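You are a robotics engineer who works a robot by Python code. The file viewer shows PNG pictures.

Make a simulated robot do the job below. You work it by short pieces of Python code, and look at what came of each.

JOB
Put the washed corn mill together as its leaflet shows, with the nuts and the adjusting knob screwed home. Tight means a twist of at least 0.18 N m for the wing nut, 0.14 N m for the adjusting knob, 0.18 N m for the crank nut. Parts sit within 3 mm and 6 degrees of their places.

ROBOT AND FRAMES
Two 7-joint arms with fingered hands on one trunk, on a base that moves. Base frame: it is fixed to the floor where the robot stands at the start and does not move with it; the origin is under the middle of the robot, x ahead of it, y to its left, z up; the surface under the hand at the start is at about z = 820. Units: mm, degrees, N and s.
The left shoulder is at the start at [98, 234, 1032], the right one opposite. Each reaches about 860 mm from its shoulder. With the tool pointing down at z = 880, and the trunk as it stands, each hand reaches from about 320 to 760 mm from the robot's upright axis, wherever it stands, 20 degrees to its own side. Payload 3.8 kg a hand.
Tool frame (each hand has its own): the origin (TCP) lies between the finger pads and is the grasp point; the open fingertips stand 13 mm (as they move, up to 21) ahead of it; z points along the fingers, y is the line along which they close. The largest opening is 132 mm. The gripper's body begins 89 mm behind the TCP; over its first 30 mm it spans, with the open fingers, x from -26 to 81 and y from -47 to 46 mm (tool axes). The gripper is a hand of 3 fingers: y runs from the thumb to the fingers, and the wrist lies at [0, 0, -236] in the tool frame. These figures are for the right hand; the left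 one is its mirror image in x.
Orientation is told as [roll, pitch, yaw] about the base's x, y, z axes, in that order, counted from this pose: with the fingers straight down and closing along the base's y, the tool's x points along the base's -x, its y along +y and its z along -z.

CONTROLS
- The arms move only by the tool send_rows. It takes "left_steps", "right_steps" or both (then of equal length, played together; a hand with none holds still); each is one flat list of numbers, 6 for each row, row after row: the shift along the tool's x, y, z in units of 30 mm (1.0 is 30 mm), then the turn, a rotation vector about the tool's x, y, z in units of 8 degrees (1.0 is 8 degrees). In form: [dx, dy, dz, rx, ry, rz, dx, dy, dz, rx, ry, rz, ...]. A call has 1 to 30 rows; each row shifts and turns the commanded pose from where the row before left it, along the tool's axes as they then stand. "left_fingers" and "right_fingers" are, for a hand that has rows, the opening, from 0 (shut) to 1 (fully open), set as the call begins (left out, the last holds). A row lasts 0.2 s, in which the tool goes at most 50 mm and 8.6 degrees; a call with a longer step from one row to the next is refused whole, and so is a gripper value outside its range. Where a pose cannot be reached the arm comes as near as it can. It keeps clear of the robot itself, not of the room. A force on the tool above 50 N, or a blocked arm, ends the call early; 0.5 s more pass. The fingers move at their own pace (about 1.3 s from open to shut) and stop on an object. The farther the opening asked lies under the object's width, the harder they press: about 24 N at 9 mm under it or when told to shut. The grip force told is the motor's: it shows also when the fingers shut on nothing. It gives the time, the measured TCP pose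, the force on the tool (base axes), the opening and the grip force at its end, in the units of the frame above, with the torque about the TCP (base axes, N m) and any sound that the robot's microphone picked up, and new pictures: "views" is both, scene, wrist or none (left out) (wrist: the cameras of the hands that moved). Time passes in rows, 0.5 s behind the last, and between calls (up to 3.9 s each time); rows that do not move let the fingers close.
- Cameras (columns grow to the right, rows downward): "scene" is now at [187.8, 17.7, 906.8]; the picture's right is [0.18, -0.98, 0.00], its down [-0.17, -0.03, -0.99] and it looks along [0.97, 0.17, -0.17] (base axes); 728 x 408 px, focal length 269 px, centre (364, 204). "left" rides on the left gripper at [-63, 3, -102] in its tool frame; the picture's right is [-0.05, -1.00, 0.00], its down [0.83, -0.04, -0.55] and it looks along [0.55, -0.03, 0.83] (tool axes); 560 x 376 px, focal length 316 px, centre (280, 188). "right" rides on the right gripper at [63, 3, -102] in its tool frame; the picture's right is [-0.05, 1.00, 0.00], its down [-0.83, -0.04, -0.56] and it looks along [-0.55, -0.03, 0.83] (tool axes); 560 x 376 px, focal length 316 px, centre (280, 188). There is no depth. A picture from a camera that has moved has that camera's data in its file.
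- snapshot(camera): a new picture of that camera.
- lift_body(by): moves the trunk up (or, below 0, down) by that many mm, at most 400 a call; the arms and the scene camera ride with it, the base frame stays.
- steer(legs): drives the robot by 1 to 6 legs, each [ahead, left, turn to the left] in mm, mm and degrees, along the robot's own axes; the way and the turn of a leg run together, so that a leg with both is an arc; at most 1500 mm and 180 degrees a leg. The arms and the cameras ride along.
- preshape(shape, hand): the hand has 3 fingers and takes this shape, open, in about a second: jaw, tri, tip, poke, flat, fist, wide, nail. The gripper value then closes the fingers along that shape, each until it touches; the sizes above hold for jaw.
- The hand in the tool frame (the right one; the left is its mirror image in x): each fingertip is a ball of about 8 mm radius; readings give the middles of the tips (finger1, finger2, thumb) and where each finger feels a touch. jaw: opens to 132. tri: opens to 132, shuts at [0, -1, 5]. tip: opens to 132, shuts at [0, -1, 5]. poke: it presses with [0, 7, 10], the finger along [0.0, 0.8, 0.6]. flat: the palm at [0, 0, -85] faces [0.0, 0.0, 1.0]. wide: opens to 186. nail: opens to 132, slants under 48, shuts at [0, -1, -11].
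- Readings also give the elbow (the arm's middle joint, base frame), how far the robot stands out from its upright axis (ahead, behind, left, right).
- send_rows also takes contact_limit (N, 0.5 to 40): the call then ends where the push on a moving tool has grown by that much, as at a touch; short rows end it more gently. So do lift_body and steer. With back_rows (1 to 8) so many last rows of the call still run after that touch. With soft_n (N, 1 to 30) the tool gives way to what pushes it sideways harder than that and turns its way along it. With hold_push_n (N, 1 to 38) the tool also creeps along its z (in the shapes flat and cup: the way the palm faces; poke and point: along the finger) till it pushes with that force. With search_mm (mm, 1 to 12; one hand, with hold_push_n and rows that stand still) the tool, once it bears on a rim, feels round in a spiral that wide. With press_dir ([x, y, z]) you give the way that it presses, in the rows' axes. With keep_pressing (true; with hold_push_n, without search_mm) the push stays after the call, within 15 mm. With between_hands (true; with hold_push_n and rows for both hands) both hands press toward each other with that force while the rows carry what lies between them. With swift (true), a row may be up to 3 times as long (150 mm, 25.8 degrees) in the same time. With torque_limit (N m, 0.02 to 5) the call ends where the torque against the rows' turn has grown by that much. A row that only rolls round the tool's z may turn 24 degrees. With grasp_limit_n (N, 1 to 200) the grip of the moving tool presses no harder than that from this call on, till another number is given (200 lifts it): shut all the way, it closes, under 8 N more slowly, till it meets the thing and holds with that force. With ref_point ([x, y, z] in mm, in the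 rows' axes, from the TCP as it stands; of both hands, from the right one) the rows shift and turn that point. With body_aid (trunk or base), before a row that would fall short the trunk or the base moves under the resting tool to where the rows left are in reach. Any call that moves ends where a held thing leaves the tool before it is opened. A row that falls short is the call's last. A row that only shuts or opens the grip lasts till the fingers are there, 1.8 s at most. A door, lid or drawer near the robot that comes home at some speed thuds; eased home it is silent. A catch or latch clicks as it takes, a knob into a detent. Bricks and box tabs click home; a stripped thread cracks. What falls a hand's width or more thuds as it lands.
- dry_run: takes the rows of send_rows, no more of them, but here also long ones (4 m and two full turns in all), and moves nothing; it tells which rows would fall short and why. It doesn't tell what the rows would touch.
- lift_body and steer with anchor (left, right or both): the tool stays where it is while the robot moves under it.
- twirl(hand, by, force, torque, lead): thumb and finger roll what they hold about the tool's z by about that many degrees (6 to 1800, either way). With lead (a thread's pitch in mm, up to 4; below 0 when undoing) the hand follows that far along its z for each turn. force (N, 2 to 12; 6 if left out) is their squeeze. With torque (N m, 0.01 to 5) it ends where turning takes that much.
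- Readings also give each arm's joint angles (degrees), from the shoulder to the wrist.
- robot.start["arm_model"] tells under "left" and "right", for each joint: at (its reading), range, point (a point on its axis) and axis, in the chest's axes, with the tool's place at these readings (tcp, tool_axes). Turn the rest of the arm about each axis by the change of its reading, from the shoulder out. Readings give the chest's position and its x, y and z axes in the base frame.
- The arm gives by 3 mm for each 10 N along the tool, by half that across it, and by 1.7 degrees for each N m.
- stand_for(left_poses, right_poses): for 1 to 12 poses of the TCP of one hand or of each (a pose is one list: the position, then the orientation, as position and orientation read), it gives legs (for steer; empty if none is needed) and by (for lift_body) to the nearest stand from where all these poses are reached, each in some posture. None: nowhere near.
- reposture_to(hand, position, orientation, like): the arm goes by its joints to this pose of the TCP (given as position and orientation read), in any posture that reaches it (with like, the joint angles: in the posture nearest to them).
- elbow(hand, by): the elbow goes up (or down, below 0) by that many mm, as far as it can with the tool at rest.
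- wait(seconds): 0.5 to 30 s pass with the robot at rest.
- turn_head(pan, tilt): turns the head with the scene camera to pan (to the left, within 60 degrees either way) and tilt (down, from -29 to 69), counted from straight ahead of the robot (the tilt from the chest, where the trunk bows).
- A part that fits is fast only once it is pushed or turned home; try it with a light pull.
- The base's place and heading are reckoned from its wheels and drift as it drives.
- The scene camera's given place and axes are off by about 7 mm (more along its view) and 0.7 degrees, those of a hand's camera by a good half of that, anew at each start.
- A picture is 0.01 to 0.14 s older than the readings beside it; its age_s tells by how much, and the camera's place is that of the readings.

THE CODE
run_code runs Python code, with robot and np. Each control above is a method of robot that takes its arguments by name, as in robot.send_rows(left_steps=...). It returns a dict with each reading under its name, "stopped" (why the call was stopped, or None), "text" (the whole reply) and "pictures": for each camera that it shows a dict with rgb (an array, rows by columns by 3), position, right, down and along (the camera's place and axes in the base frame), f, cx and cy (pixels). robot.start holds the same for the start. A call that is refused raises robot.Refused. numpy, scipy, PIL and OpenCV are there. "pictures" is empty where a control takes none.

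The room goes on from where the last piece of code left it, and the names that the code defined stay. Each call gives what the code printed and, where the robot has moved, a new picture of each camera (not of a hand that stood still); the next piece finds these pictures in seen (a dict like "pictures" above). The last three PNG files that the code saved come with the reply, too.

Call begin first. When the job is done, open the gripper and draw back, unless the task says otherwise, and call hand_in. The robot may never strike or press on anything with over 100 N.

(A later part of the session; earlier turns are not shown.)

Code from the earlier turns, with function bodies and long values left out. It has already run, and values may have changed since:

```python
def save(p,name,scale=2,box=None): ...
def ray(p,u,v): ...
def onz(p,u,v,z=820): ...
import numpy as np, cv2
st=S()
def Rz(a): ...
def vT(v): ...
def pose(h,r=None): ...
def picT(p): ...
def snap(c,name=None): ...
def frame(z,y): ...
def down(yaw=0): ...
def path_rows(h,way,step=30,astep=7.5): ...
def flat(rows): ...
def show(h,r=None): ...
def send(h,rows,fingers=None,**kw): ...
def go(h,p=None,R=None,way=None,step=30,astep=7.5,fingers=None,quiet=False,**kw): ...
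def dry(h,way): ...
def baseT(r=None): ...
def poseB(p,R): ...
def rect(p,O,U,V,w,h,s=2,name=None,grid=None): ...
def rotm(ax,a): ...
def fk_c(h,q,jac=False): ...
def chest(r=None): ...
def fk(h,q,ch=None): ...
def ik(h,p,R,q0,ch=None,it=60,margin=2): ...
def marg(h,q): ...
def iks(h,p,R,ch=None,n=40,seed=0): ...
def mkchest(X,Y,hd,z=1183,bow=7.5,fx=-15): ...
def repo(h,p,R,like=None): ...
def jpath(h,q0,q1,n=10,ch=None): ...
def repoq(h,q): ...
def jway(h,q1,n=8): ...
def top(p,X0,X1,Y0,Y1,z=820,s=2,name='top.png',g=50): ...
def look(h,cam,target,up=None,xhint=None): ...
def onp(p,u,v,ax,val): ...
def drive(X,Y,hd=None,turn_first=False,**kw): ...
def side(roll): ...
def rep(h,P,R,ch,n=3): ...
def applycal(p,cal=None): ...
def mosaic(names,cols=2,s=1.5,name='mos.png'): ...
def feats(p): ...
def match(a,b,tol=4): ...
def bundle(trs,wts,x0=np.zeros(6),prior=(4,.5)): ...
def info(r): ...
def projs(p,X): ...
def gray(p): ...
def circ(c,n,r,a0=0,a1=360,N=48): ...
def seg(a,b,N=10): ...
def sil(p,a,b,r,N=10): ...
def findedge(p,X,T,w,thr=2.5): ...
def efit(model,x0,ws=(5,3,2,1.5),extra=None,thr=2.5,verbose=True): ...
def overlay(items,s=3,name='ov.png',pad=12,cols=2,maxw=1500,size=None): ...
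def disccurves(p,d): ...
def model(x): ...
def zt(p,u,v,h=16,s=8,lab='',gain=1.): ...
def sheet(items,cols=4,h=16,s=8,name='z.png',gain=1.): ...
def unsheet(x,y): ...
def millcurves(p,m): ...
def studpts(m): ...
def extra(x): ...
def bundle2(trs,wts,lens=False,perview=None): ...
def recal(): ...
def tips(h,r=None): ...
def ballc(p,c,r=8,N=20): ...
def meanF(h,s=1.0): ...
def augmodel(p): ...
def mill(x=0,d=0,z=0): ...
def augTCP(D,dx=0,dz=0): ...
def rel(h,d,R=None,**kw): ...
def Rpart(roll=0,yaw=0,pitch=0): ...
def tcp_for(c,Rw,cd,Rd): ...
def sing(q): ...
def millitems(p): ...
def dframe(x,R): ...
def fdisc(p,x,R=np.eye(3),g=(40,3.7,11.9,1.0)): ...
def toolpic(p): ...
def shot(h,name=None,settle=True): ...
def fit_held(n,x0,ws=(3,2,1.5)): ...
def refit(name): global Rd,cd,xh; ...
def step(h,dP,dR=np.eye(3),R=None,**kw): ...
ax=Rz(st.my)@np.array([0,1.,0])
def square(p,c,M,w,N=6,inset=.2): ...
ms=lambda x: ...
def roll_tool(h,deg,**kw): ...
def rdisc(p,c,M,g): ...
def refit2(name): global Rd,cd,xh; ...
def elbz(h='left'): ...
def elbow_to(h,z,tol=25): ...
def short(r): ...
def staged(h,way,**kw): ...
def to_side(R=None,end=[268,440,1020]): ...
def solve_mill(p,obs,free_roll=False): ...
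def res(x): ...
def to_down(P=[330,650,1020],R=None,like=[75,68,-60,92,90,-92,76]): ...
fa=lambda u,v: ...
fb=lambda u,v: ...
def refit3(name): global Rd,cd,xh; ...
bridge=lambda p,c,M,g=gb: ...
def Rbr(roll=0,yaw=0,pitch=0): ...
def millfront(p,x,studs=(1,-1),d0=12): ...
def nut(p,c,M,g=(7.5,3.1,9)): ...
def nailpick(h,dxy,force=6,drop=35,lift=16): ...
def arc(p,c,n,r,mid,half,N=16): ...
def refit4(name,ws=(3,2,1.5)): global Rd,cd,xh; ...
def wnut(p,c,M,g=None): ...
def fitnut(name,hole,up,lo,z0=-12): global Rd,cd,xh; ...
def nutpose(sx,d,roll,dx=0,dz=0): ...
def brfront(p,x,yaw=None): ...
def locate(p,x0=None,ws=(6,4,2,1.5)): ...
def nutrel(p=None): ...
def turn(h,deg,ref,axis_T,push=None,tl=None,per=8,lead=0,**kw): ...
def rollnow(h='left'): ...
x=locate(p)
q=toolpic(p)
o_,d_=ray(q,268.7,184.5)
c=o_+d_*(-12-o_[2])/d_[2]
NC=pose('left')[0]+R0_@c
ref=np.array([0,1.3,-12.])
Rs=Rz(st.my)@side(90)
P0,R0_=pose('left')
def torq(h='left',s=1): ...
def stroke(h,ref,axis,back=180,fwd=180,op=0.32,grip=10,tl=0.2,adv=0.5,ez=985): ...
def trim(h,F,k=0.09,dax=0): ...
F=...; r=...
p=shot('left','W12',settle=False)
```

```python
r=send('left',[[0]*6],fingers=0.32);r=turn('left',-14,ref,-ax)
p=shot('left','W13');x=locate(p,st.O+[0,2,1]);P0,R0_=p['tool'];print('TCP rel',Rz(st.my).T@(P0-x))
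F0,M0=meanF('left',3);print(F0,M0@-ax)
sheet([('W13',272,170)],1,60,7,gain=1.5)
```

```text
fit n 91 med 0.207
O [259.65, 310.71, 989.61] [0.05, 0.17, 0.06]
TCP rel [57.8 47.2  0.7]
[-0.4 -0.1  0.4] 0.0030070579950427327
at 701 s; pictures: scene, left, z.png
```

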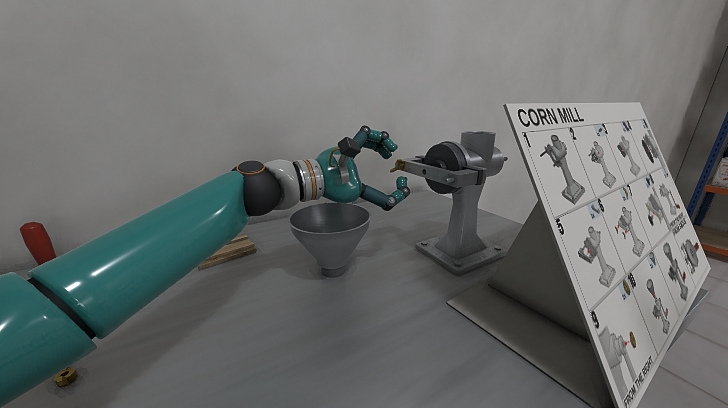

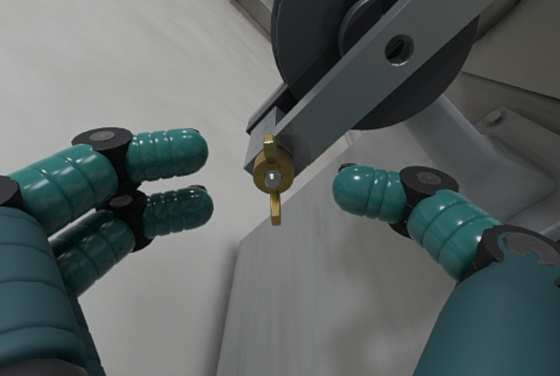

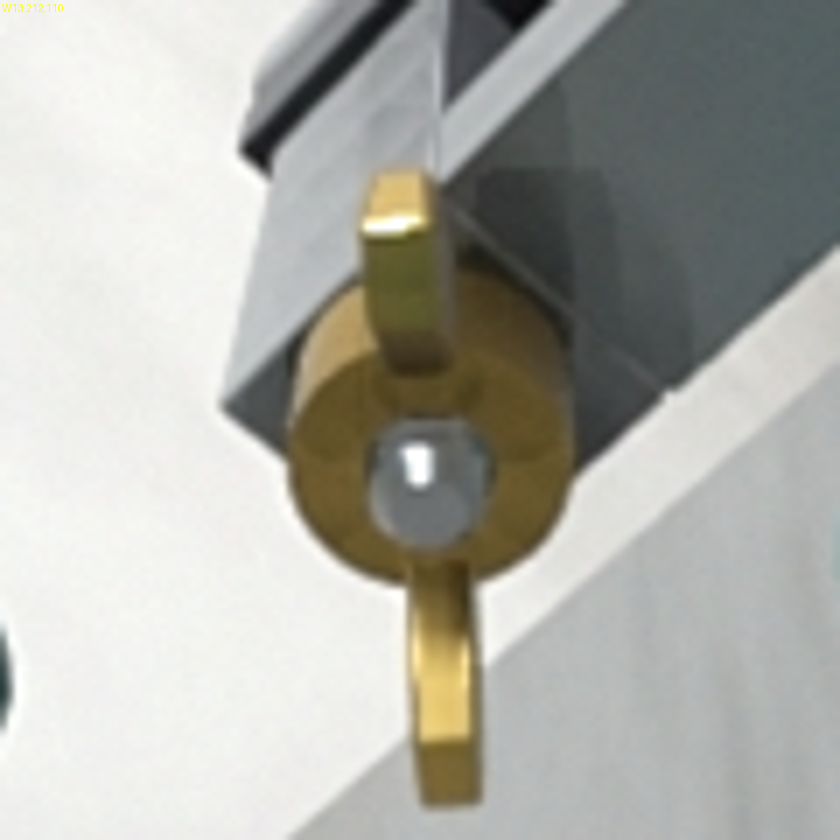

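```python
import inspect
names=[k for k,v in list(globals().items()) if inspect.isfunction(v)]
show('left'); info(st.last)
p=shot('left','w1a'); save(p,'a.png',2)
print(pose('left')[0]-st.O, rollnow(), st.last['left_fingertips'])
print(meanF('left',1.0))
ps=snap('scene'); save(ps,'b.png',2)
```

```text
left t=700.9 p=[315.7 359.4 989.3] z=[0.001, -1.0, 0.028] y=[0.646, 0.022, 0.763] F=[-0.4 -0.1  0.4] M=[0.01, -0.0, 0.01] w=40.3 g=0.1 elb=[131. 830. 949.] q=[43.6, 15.9, -9.3, 69.8, 98.3, -37.1, -31.8] 
  > left_mean force: [-0.05, -0.02, -0.06]
  > right_mean force: [0.0, 0.12, 0.06]
[55.5 51.1  0.5] 49.75838215583049 [[-11.8, 29.0, -11.1], [11.8, 29.3, -11.0], [0.0, -29.9, -11.9]]
(array([-0.5, -0. , -0.4]), array([0., 0., 0.]))
at 702 s; pictures: scene, a.png, b.png
```

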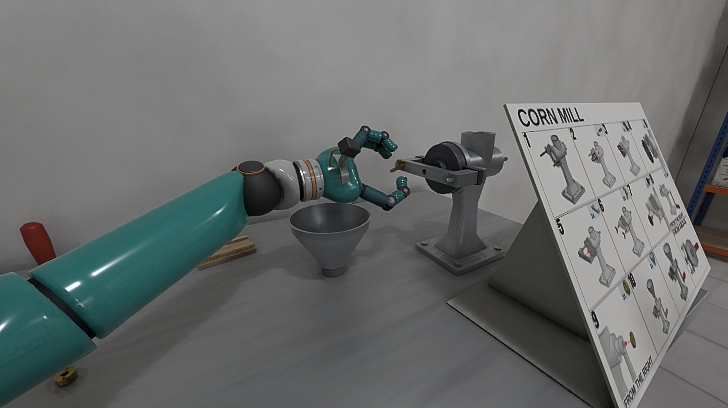

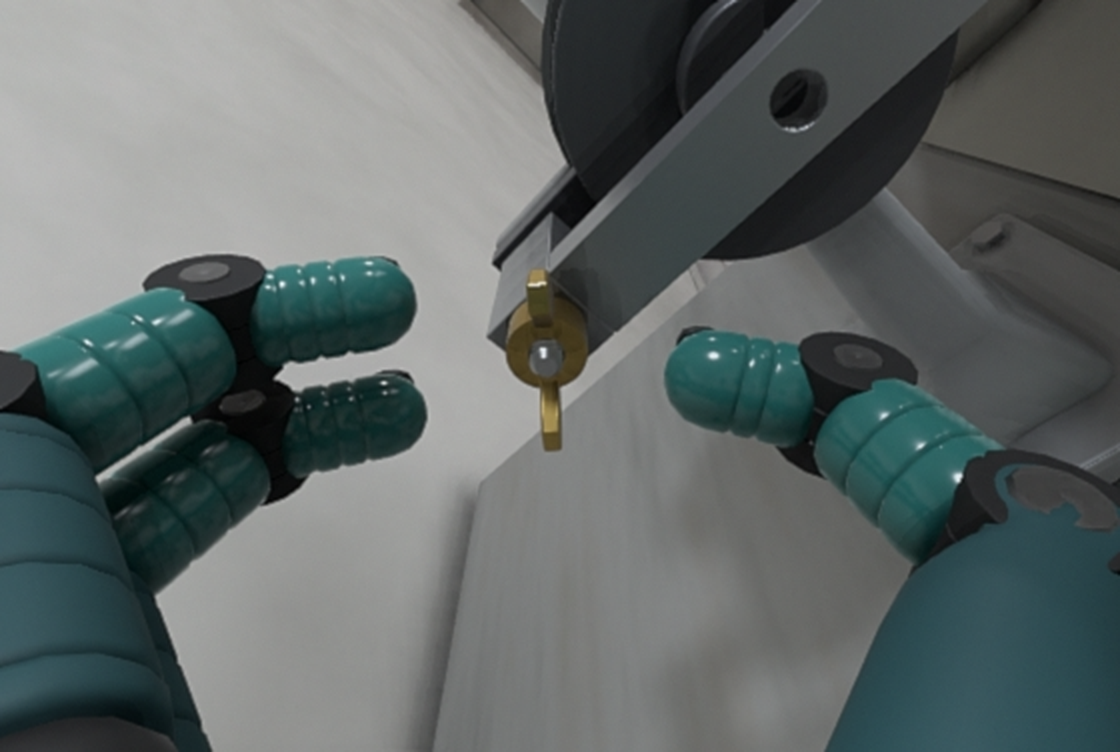

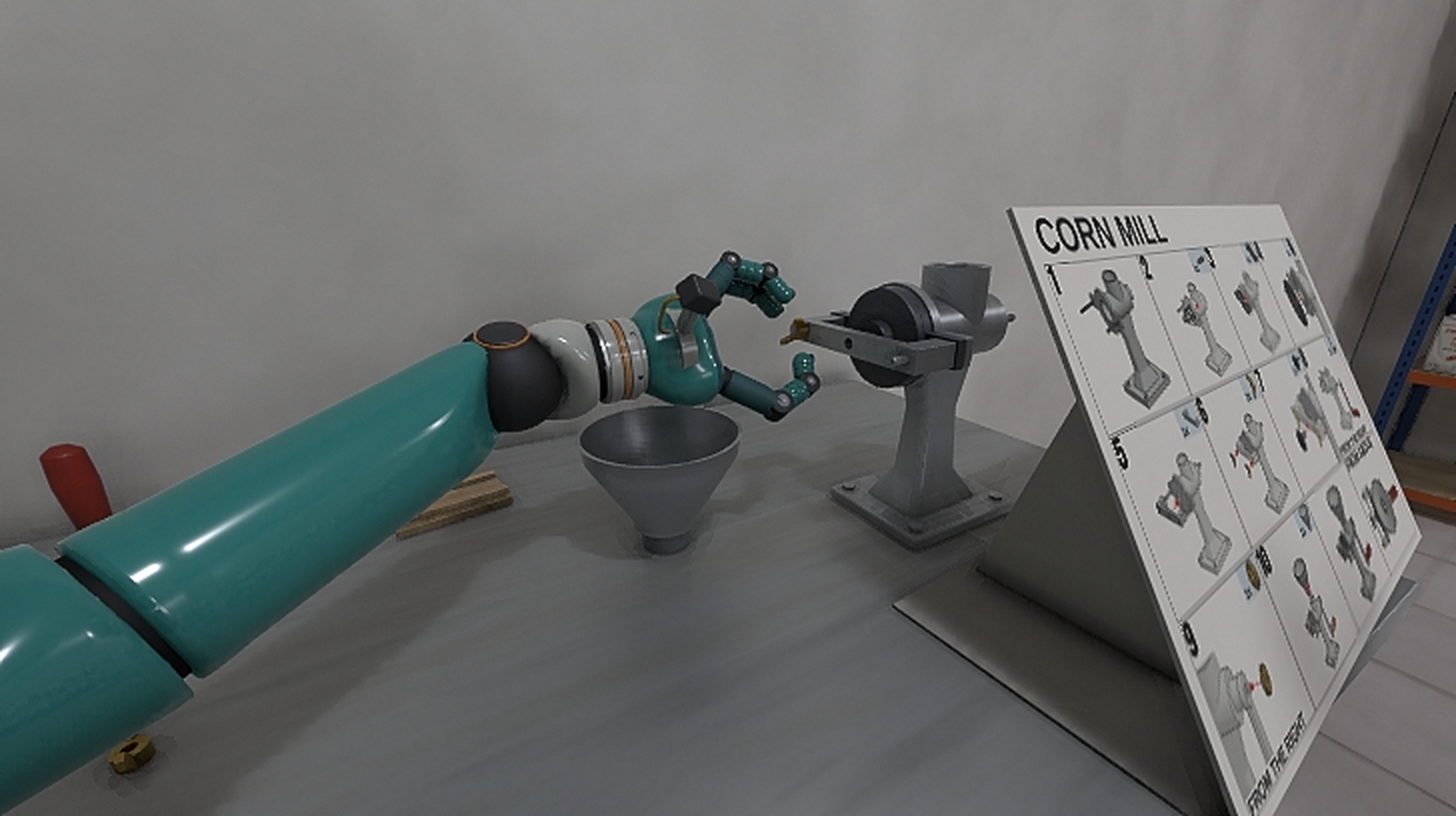

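```python
r=step('left',-2*ax,step=2,contact_limit=4,quiet=True); print(r['stopped'])
r=send('left',[[0]*6]*3,fingers=0,grasp_limit_n=20); show('left'); print(r['left_fingertips'], r.get('left_touch'))
F,M=meanF('left',1.0); print(F, (M@-ax).round(3), st.last['left_ft_torque'])
ref=[0,1.3,-12]
p=shot('left','w1b'); save(p,'a.png',2)
```

```text
None
left t=705.7 p=[316.5 358.6 989.4] z=[0.003, -1.0, 0.028] y=[0.647, 0.023, 0.762] F=[ 1.9  1.3 -0.3] M=[0.03, 0.1, -0.04] w=3.4 g=19.8 elb=[130. 828. 951.] q=[43.7, 15.8, -9.4, 69.6, 98.3, -37.1, -31.7] 
    left_touch [[-11.4, 2.6, -9.0], [7.4, 3.3, -7.2], [-1.4, -7.2, -6.2]]
[[-12.3, 9.0, -10.7], [12.6, 6.9, -10.7], [0.8, -12.9, -12.5]] [[-11.4, 2.6, -9.0], [7.4, 3.3, -7.2], [-1.4, -7.2, -6.2]]
[ 0.3  2.  -0.4] -0.038 [0.04, 0.0, -0.03]
at 707 s; pictures: scene, left, a.png
```

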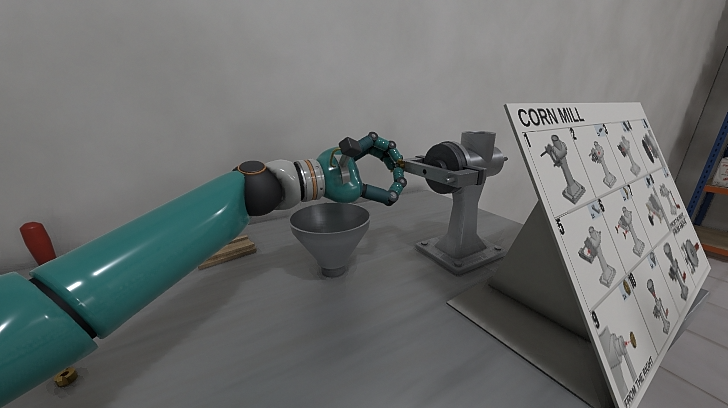

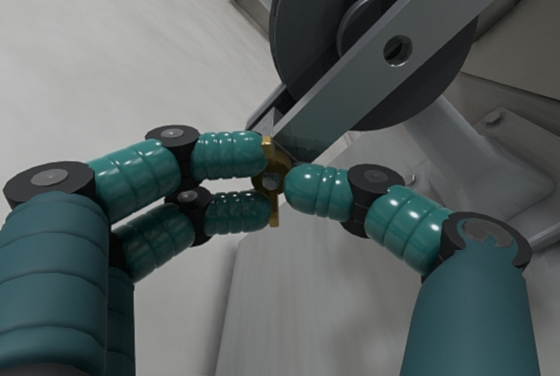

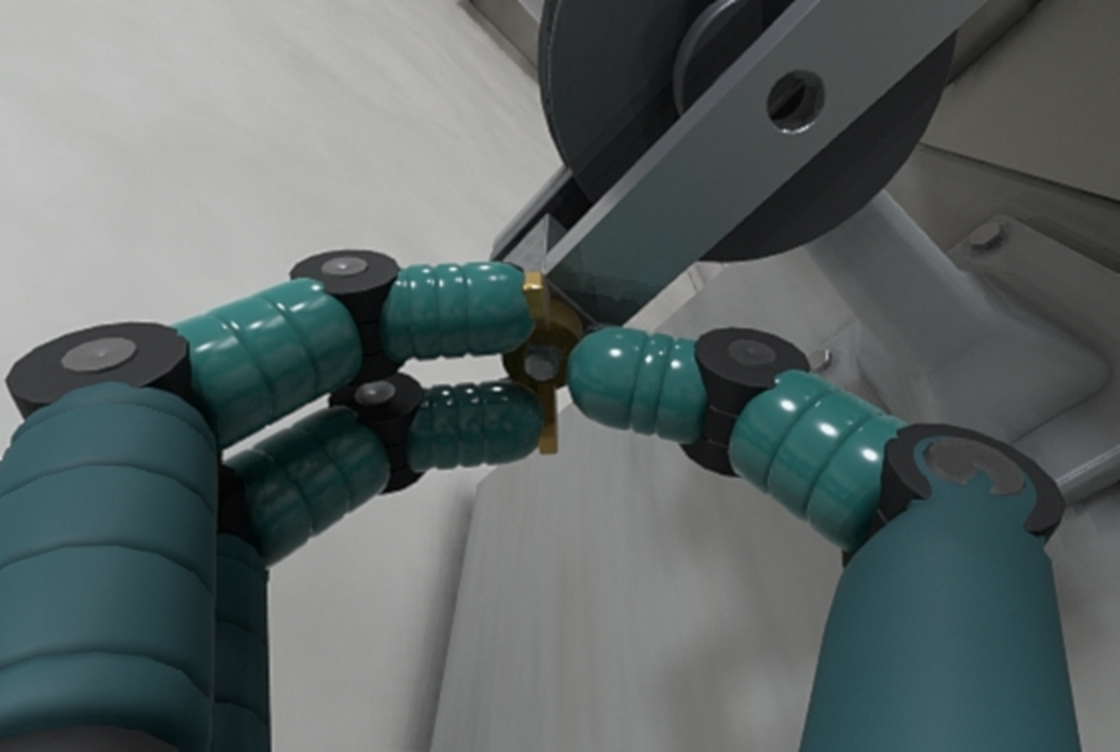

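```python
def tighten(h,ref,axis,goal=0.26,d=3,n=14):
    out=[]
    for i in range(n):
        r=turn(h,d,ref,axis)
        F,M=meanF(h,0.6)
        # torque about the screw axis (through ref)
        P,R=pose(h);c=R@np.array(ref,float)/1000
        Mc=M-np.cross(c,F);t=-(Mc@axis)
        print(i,f'roll={rollnow(h):.1f} T={t:.3f} F={F} w={st.last[h+"_gripper_width"]} snd={st.last.get("sound")} stop={r["stopped"]}')
        out.append(t)
        if t>goal or r['stopped']: break
    return out
o=tighten('left',ref,-ax,goal=0.25,d=3,n=10)
print(st.last['left_fingertips']); print(st.last['text'][-900:])
p=shot('left','w1c'); save(p,'a.png',2)
```

```text
0 roll=52.0 T=0.118 F=[0.  4.4 0.2] w=3.2 snd=None stop=None
1 roll=55.1 T=0.207 F=[-0.6  5.1  0.1] w=2.2 snd=None stop=None
2 roll=58.1 T=0.203 F=[-0.9  3.9 -0.4] w=2.6 snd=None stop=None
3 roll=61.3 T=0.176 F=[-1.6  3.8 -0.2] w=2.6 snd=None stop=None
4 roll=64.3 T=0.182 F=[-0.5  3.8  0.3] w=2.2 snd=None stop=None
5 roll=67.1 T=0.168 F=[1.3 3.3 0.4] w=2.3 snd=None stop=None
6 roll=70.0 T=0.168 F=[-0.6  4.6 -1. ] w=2.0 snd=None stop=None
7 roll=73.0 T=0.206 F=[ 1.4  1.3 -0.4] w=2.0 snd=None stop=None
8 roll=75.9 T=0.252 F=[ 2.   2.6 -0.3] w=2.3 snd=None stop=None
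[[-11.7, 11.5, -10.2], [11.7, 5.5, -11.8], [0.8, -12.9, -12.5]]
2.5]]
left_touch: [[-13.2, 5.9, -8.3], [6.1, 2.5, -7.4], [-2.8, -6.8, -5.3]]
left_joint angles: [44.0, 15.1, -7.8, 69.0, 96.8, -39.1, -57.7]
left_elbow: [1045.0, 405.6, 947.7]
right_position: [400.3, 496.0, 1270.0]
right_orientation: [-6.9, -42.0, -74.1]
right_force: [0.5, 0.3, 0.3]
right_mean force: [-0.05, 0.2, -0.29]
right_ft_torque: [-0.01, -0.02, -0.03]
right_gripper_width: 45.7
right_grip_force: 0.0
right_shape: jaw
right_fingertips: [[11.9, 31.6, 4.2], [-12.2, 31.2, 4.1], [0.0, -32.1, 4.9]]
right_joint angles: [-18.5, 105.7, 65.7, 110.6, -63.9, 76.9, 90.7]
right_elbow: [344.8, 907.4, 1286.1]
trunk travel left (down, up): [-481.0, 1.0]
robot x, y, heading: [861.1, 730.5, -111.5]
stands out: [687.0, 280.0, 355.0, 619.0]
chest position: [869.5, 745.2, 1181.8]
chest axes: [[-0.3634, -0.9232, -0.1253], [0.9305, -0.3663, -0.0003], [-0.0456, -0.1167, 0.9921]]
head pan, tilt: [10.0, 20.1]
at 718 s; pictures: scene, left, a.png
```

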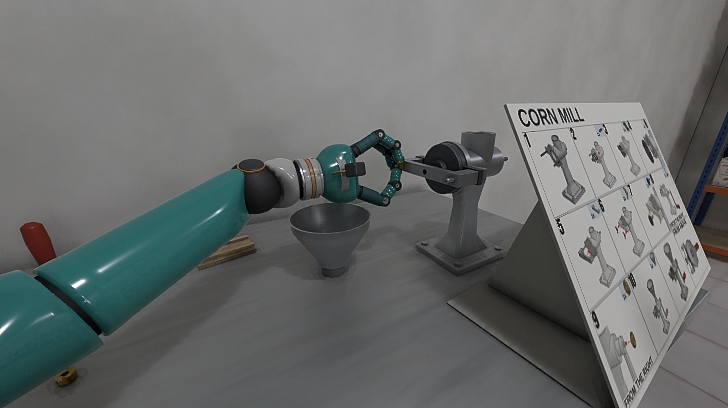

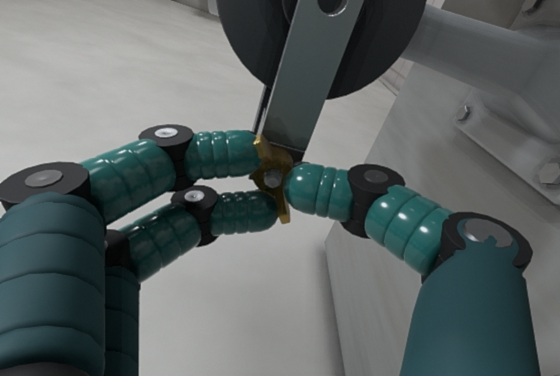

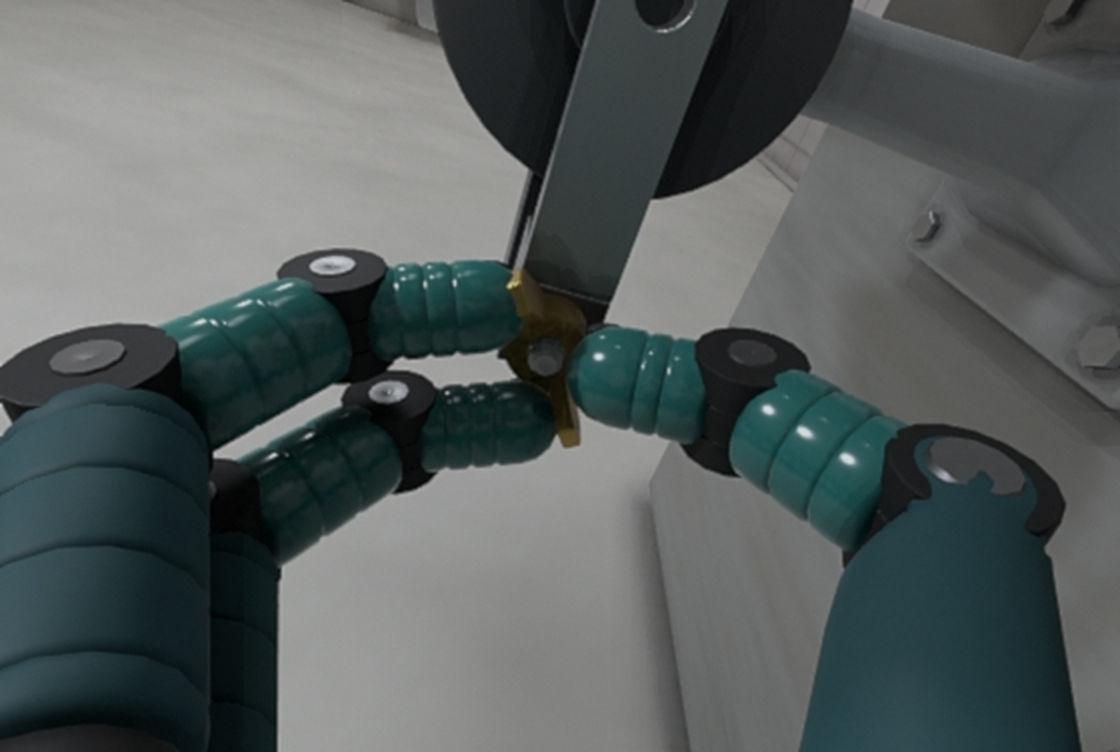

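```python
def twist(h,ref,axis,n=4):
    ts=[];Fs=[]
    for i in range(n):
        F,M=meanF(h,0.5)
        P,R=pose(h);c=R@np.array(ref,float)/1000
        ts.append(-((M-np.cross(c,F))@axis));Fs.append(F)
    return np.round(ts,3),np.mean(Fs,0).round(1)
print(twist('left',ref,-ax))
for i in range(4):
    r=turn('left',2.5,ref,-ax); t,F=twist('left',ref,-ax,3); print(round(rollnow(),1),t,F,st.last['left_fingertips'],[l for l in r['text'].split('\n') if 'ound' in l])
    if t.mean()>0.29: break
p=shot('left','w1d'); save(p,'a.png',2)
```

```text
(array([0.2, 0.2, 0.2, 0.1]), array([1.5, 2.6, 0.2]))
78.7 [0.2 0.2 0.2] [ 1.1  2.9 -0.1] [[-11.7, 11.5, -10.2], [12.3, 4.8, -11.2], [0.8, -12.9, -12.5]] []
81.1 [0.2 0.2 0.2] [ 0.6  2.6 -0.1] [[-11.7, 11.5, -10.2], [12.3, 4.8, -11.2], [0.8, -12.9, -12.5]] []
83.7 [0.2 0.2 0.2] [0.7 2.4 0.4] [[-11.7, 11.5, -10.2], [12.0, 5.0, -11.9], [0.8, -12.9, -12.5]] []
86.0 [0.2 0.2 0.2] [0.9 2.3 0. ] [[-11.7, 11.5, -10.2], [12.1, 5.7, -11.1], [0.8, -12.9, -12.5]] []
at 728 s; pictures: scene, left, a.png
```

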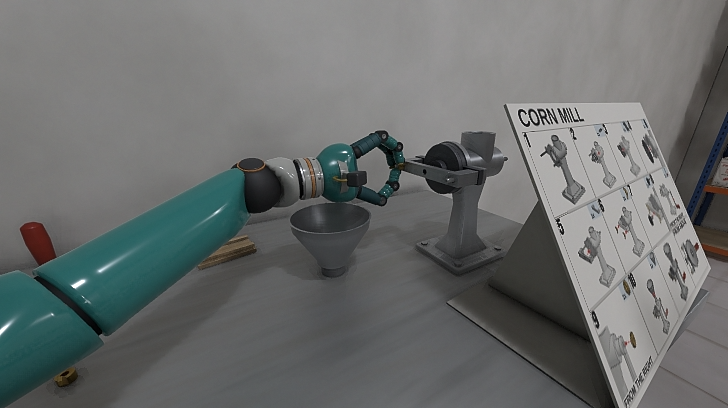

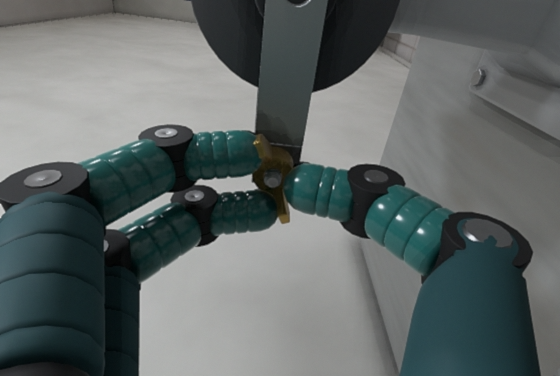

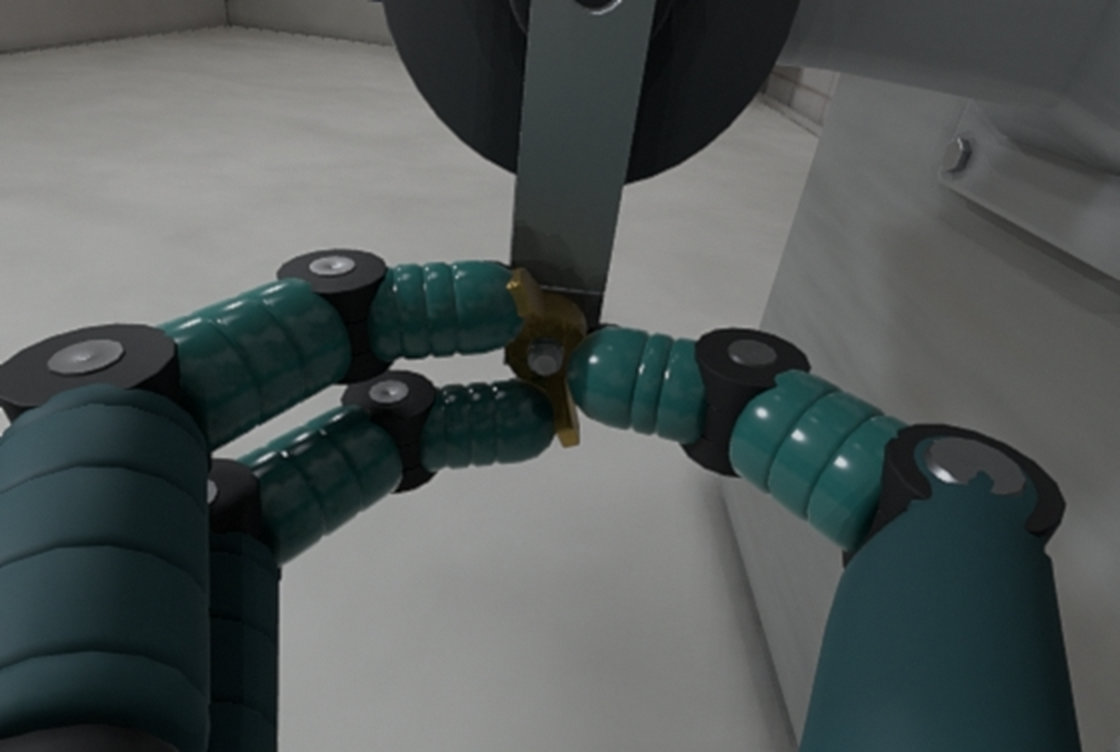

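```python
print(robot.start['arm_model']['left'] and [j['range'] for j in robot.start['arm_model']['left']['joints']] if 'joints' in robot.start['arm_model']['left'] else robot.start['arm_model']['left'])
def tw(h,ref,axis,n=4):
    ts=[];Fs=[]
    for i in range(n):
        F,M=meanF(h,0.5)
        P,R=pose(h);c=R@np.array(ref,float)/1000
        ts.append(-((M-np.cross(c,F))@axis));Fs.append(F)
    return float(np.mean(ts)),' '.join(f'{t:.3f}' for t in ts),np.mean(Fs,0).round(1)
print(tw('left',ref,-ax,5))
for i in range(3):
    r=turn('left',5,ref,-ax); t=tw('left',ref,-ax,4); print(round(rollnow(),1),t,st.last['left_fingertips'],st.last['left_joint angles'][-1])
    if t[0]>0.29: break
p=shot('left','w1d'); save(p,'a.png',2)
```

```text
{'at': [122.57, 62.45, -50.18, 104.42, -70.52, 115.16, -13.58], 'range': [[-66.0, 170.0], [-23.0, 147.0], [-147.0, 147.0], [2.0, 144.0], [-164.0, 164.0], [-115.0, 115.0], [-172.0, 172.0]], 'point': [[20.0, 173.9, 0.0], [37.2, 233.6, 30.0], [94.6, 288.4, 85.3], [231.8, 393.8, 233.2], [246.2, 320.6, 299.4], [238.9, 142.5, 395.3], [267.1, 142.5, 348.1]], 'axis': [[0.0, -0.9553, -0.2955], [-0.5384, -0.249, 0.8051], [-0.5931, -0.5667, -0.5719], [0.7968, -0.3116, -0.5176], [0.0362, 0.8798, -0.4739], [0.8343, 0.2344, 0.4989], [-0.5133, 0.0002, 0.8582]], 'slides': [False, False, False, False, False, False, False], 'tcp': [360.2, 142.5, 192.5], 'tool_axes': [[-0.8582, 0.0005, -0.5133], [0.0005, 1.0, 0.0001], [0.5133, -0.0002, -0.8582]]}
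(0.15316666320491304, '0.140 0.153 0.187 0.148 0.137', array([0.9, 2.2, 0. ]))
91.1 (0.18940767040873488, '0.212 0.197 0.177 0.172', array([1.2, 2.1, 2.1])) [[-11.7, 11.5, -10.2], [11.9, 4.7, -10.4], [0.8, -12.9, -12.5]] -71.6
96.3 (0.22026889192012797, '0.253 0.228 0.213 0.187', array([-1. ,  3.5,  1.8])) [[-11.8, 10.3, -11.2], [11.6, 4.3, -11.4], [0.8, -12.9, -12.5]] -76.6
101.3 (0.21639696848410983, '0.251 0.198 0.210 0.207', array([1.5, 2.6, 3. ])) [[-12.4, 11.8, -10.7], [11.6, 5.1, -10.9], [0.8, -12.9, -12.5]] -81.4
at 739 s; pictures: scene, left, a.png
```

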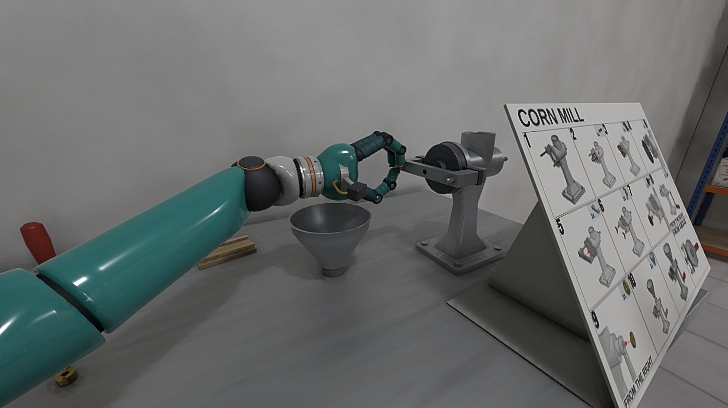

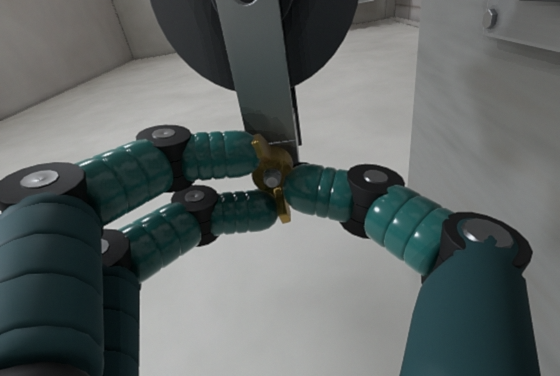

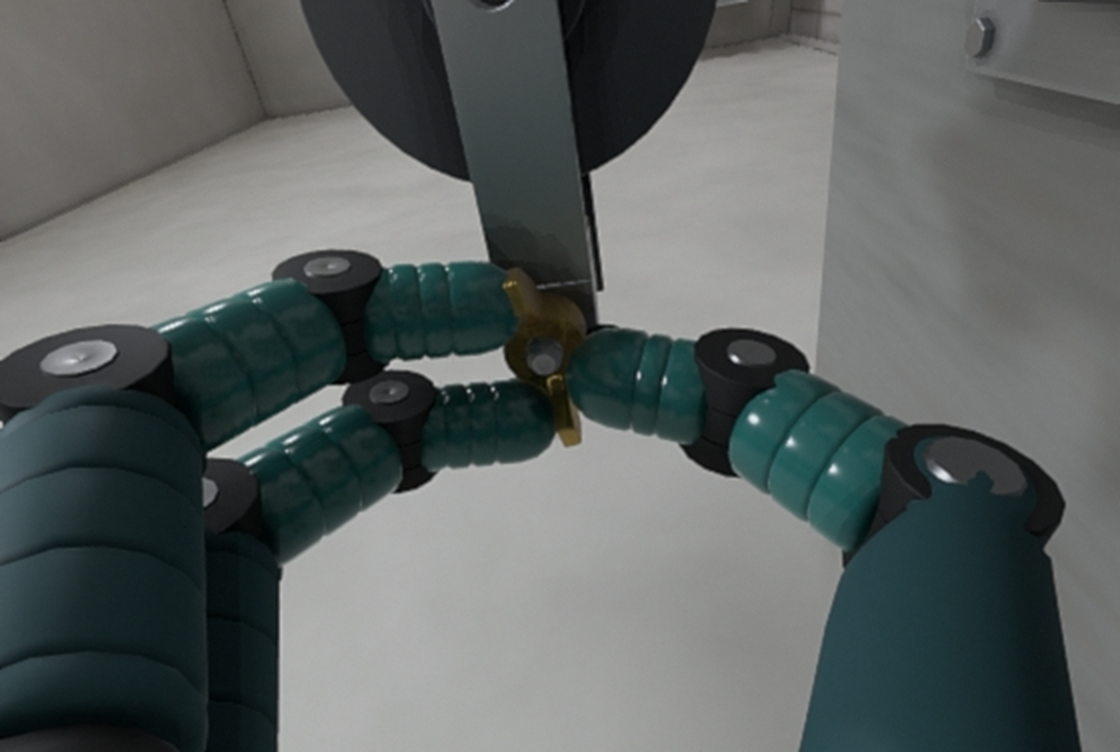

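```python
r=turn('left',-12,ref,-ax)
r=send('left',[[0]*6],fingers=0.32)
r=turn('left',-185,ref,-ax); print(short(r), rollnow(), elbz('left'))
p=shot('left','w1e'); save(p,'a.png',2)
print(pose('left')[0]-st.O)
```

```text
None -95.61821860474014 974.4999999999999
[57.8 50.1  4.2]
at 747 s; pictures: scene, left, a.png
```

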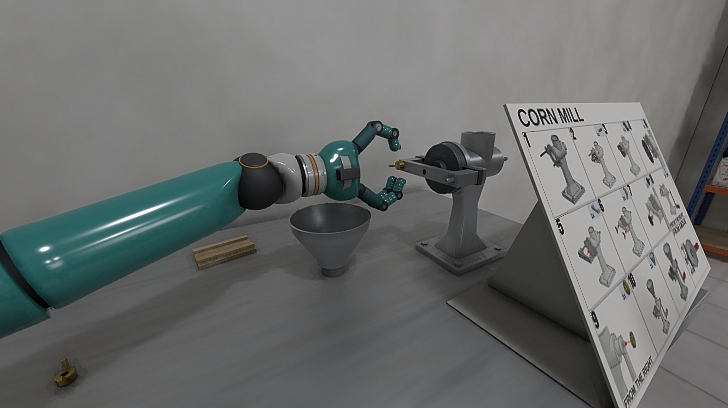

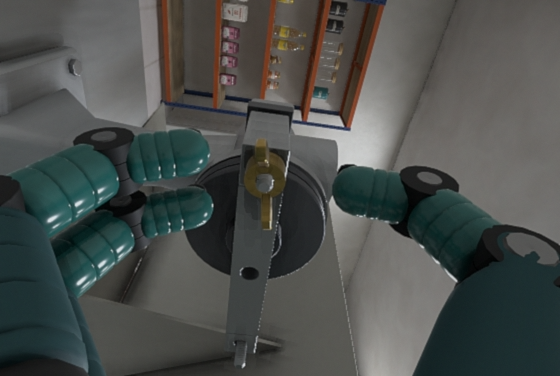

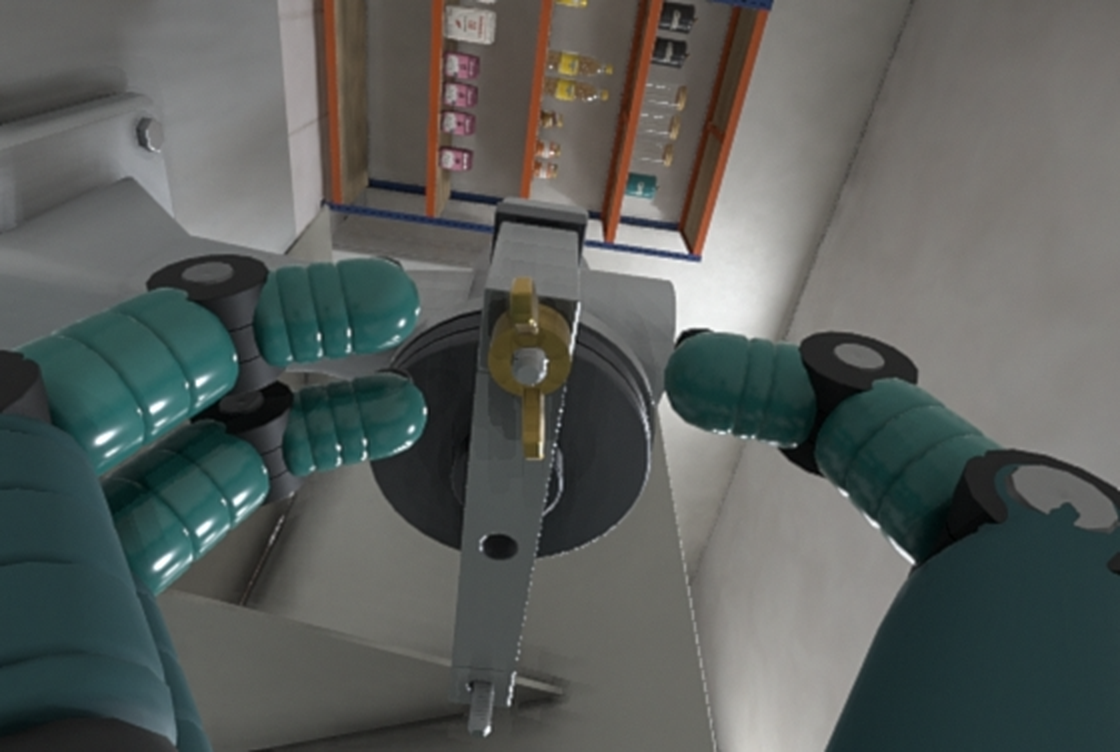

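```python
r=step('left',[-1.2,0.3,-2.4],quiet=True)
r=send('left',[[0]*6]*3,fingers=0,grasp_limit_n=24); print(r['left_fingertips'], r.get('left_touch'))
print(tw('left',ref,-ax,3))
for i in range(8):
    r=turn('left',7,ref,-ax); M=vT(r['left_ft_torque']); t=tw('left',ref,-ax,2); print(round(rollnow(),1),f'{M@ax:.3f}',t,st.last['left_fingertips'],[l for l in r['text'].split('\n') if 'ound' in l])
    if t[0]>0.29: break
p=shot('left','w1d'); save(p,'a.png',2)
```

```text
[[-12.2, 8.2, -9.4], [11.2, 7.1, -10.8], [0.3, -13.5, -12.3]] [[-11.1, 2.8, -8.0], [9.5, 1.9, -8.3], [-0.8, -7.1, -6.0]]
(0.032192062883298594, '0.036 0.041 0.020', array([-0.8,  1. ,  0.2]))
-89.0 0.230 (0.19353076987174606, '0.219 0.168', array([-1. ,  0.2, -0.1])) [[-12.0, 8.4, -10.5], [11.9, 6.0, -11.1], [0.3, -13.5, -12.3]] []
-81.5 0.289 (0.23863661272862008, '0.245 0.233', array([-2.3,  1.6,  0.6])) [[-12.8, 9.5, -9.1], [12.4, 4.8, -11.8], [0.3, -13.5, -12.3]] []
-74.8 0.270 (0.24432964528082007, '0.262 0.227', array([-1.8,  2.8, -2.3])) [[-11.9, 10.8, -8.3], [11.8, 4.2, -11.3], [0.3, -13.5, -12.3]] []
-67.8 0.330 (0.30028425265546677, '0.298 0.302', array([-2.3,  2.3, -0.8])) [[-11.9, 10.8, -8.3], [11.8, 4.2, -11.3], [0.3, -13.5, -12.3]] []
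at 760 s; pictures: scene, left, a.png
```

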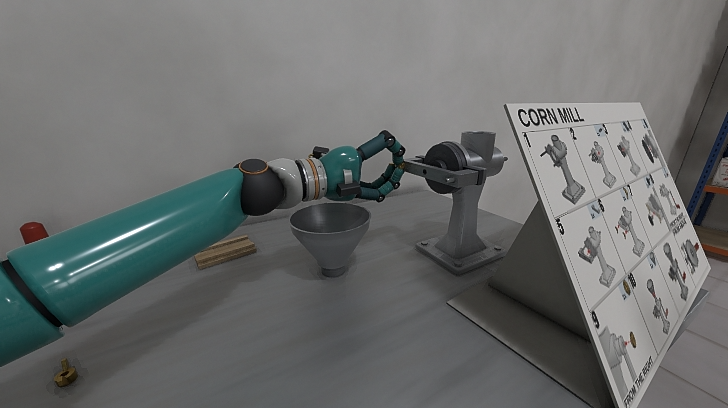

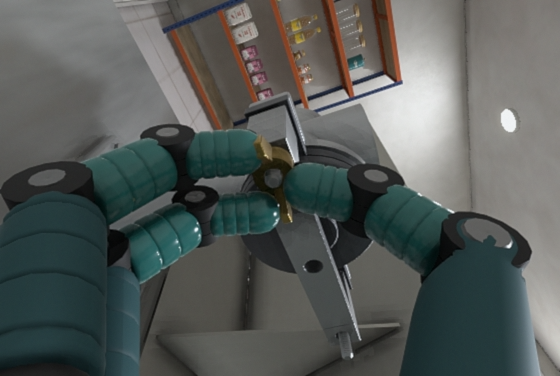

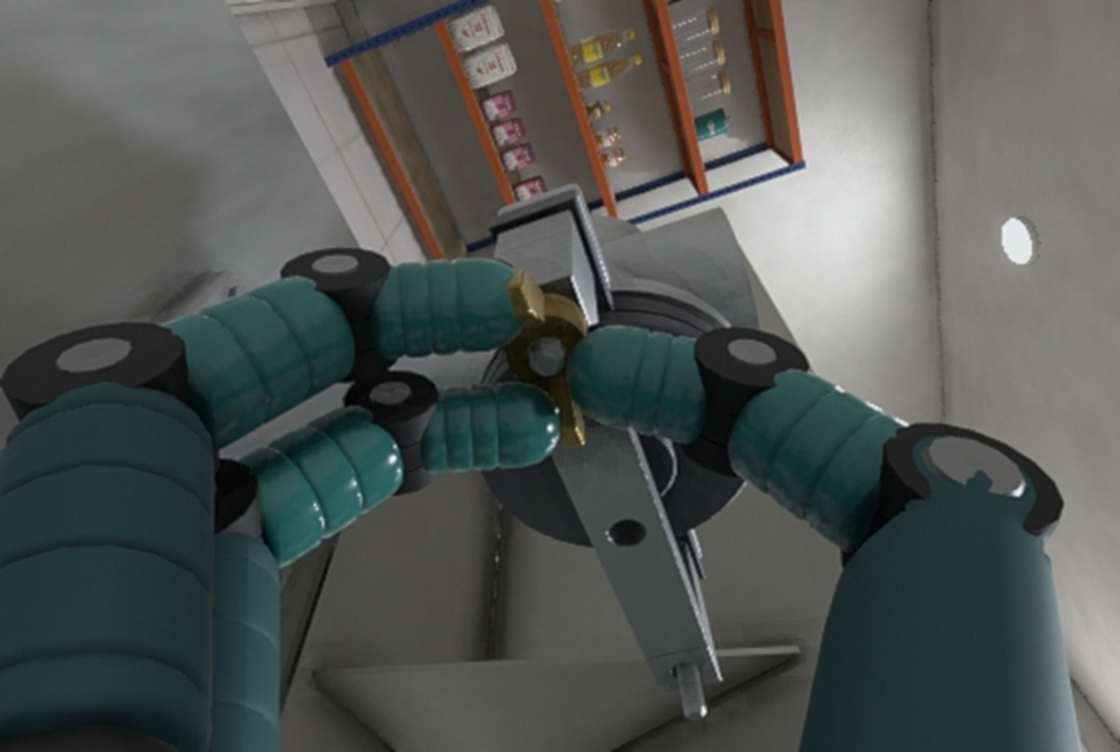

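```python
r=turn('left',-12,ref,-ax)
r=send('left',[[0]*6],fingers=0.32)
r=step('left',45*ax,step=12,quiet=True)
r=turn('left',-rollnow(),ref,-ax); show('left')
p=shot('left','w1f'); save(p,'a.png',2)
ps=snap('scene'); print(onz(ps,65,375,825)); save(ps,'b.png',3,box=(0,300,200,408))
for yaw in (-90,-60,-120):
  for z in (835,900,1000):
    q,e=ik('left',[271,810,z],down(yaw),[75,68,-60,92,90,-92,76]); print(yaw,z,np.round(q),e,marg('left',q))
```

```text
left t=766.2 p=[315.  401.6 987.9] z=[0.021, -0.999, 0.024] y=[1.0, 0.021, 0.001] F=[ 0.  -0.2 -0.5] M=[0.01, 0.01, -0.02] w=42.1 g=0.1 elb=[133. 876. 936.] q=[37.4, 21.9, -11.8, 79.7, 98.9, -34.5, 23.3] 
[258.  801.7 825. ]
-90 835 [ 50.  86. -63. 118.  80. -70.  84.] 0.07028202554956202 [116.5  61.3  84.1  26.5  83.9  45.1  88.2]
-90 900 [ 56.  91. -59. 121.  88. -75.  83.] 0.055051675884819386 [114.5  56.   87.9  23.   75.8  39.6  89.3]
-90 1000 [ 65.  96. -53. 121. 101. -86.  81.] 0.07419485866420317 [104.9  50.6  93.8  22.6  63.4  28.9  91.3]
-60 835 [ 50.  86. -63. 118.  80. -70. 114.] 0.186851644318506 [116.4  61.3  84.1  26.4  83.9  45.1  58.2]
-60 900 [ 56.  91. -59. 121.  88. -75. 113.] 0.14159205832279534 [114.4  56.   87.9  23.   75.8  39.6  59.3]
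-60 1000 [ 65.  96. -53. 121. 101. -86. 111.] 0.1654325686691411 [104.6  50.6  93.6  22.6  63.4  29.   61.3]
-120 835 [ 51.  86. -63. 118.  80. -70.  54.] 0.06381369029976408 [116.6  61.3  83.9  26.5  83.9  45.2 118.2]
-120 900 [ 56.  91. -59. 121.  88. -75.  53.] 0.07009571904319153 [114.4  56.   87.9  23.   75.8  39.6 119.3]
-120 1000 [ 65.  96. -53. 121. 101. -86.  51.] 0.09656990330777696 [105.   50.6  94.   22.6  63.4  28.9 121.3]
at 767 s; pictures: scene, left, a.png, b.png
```

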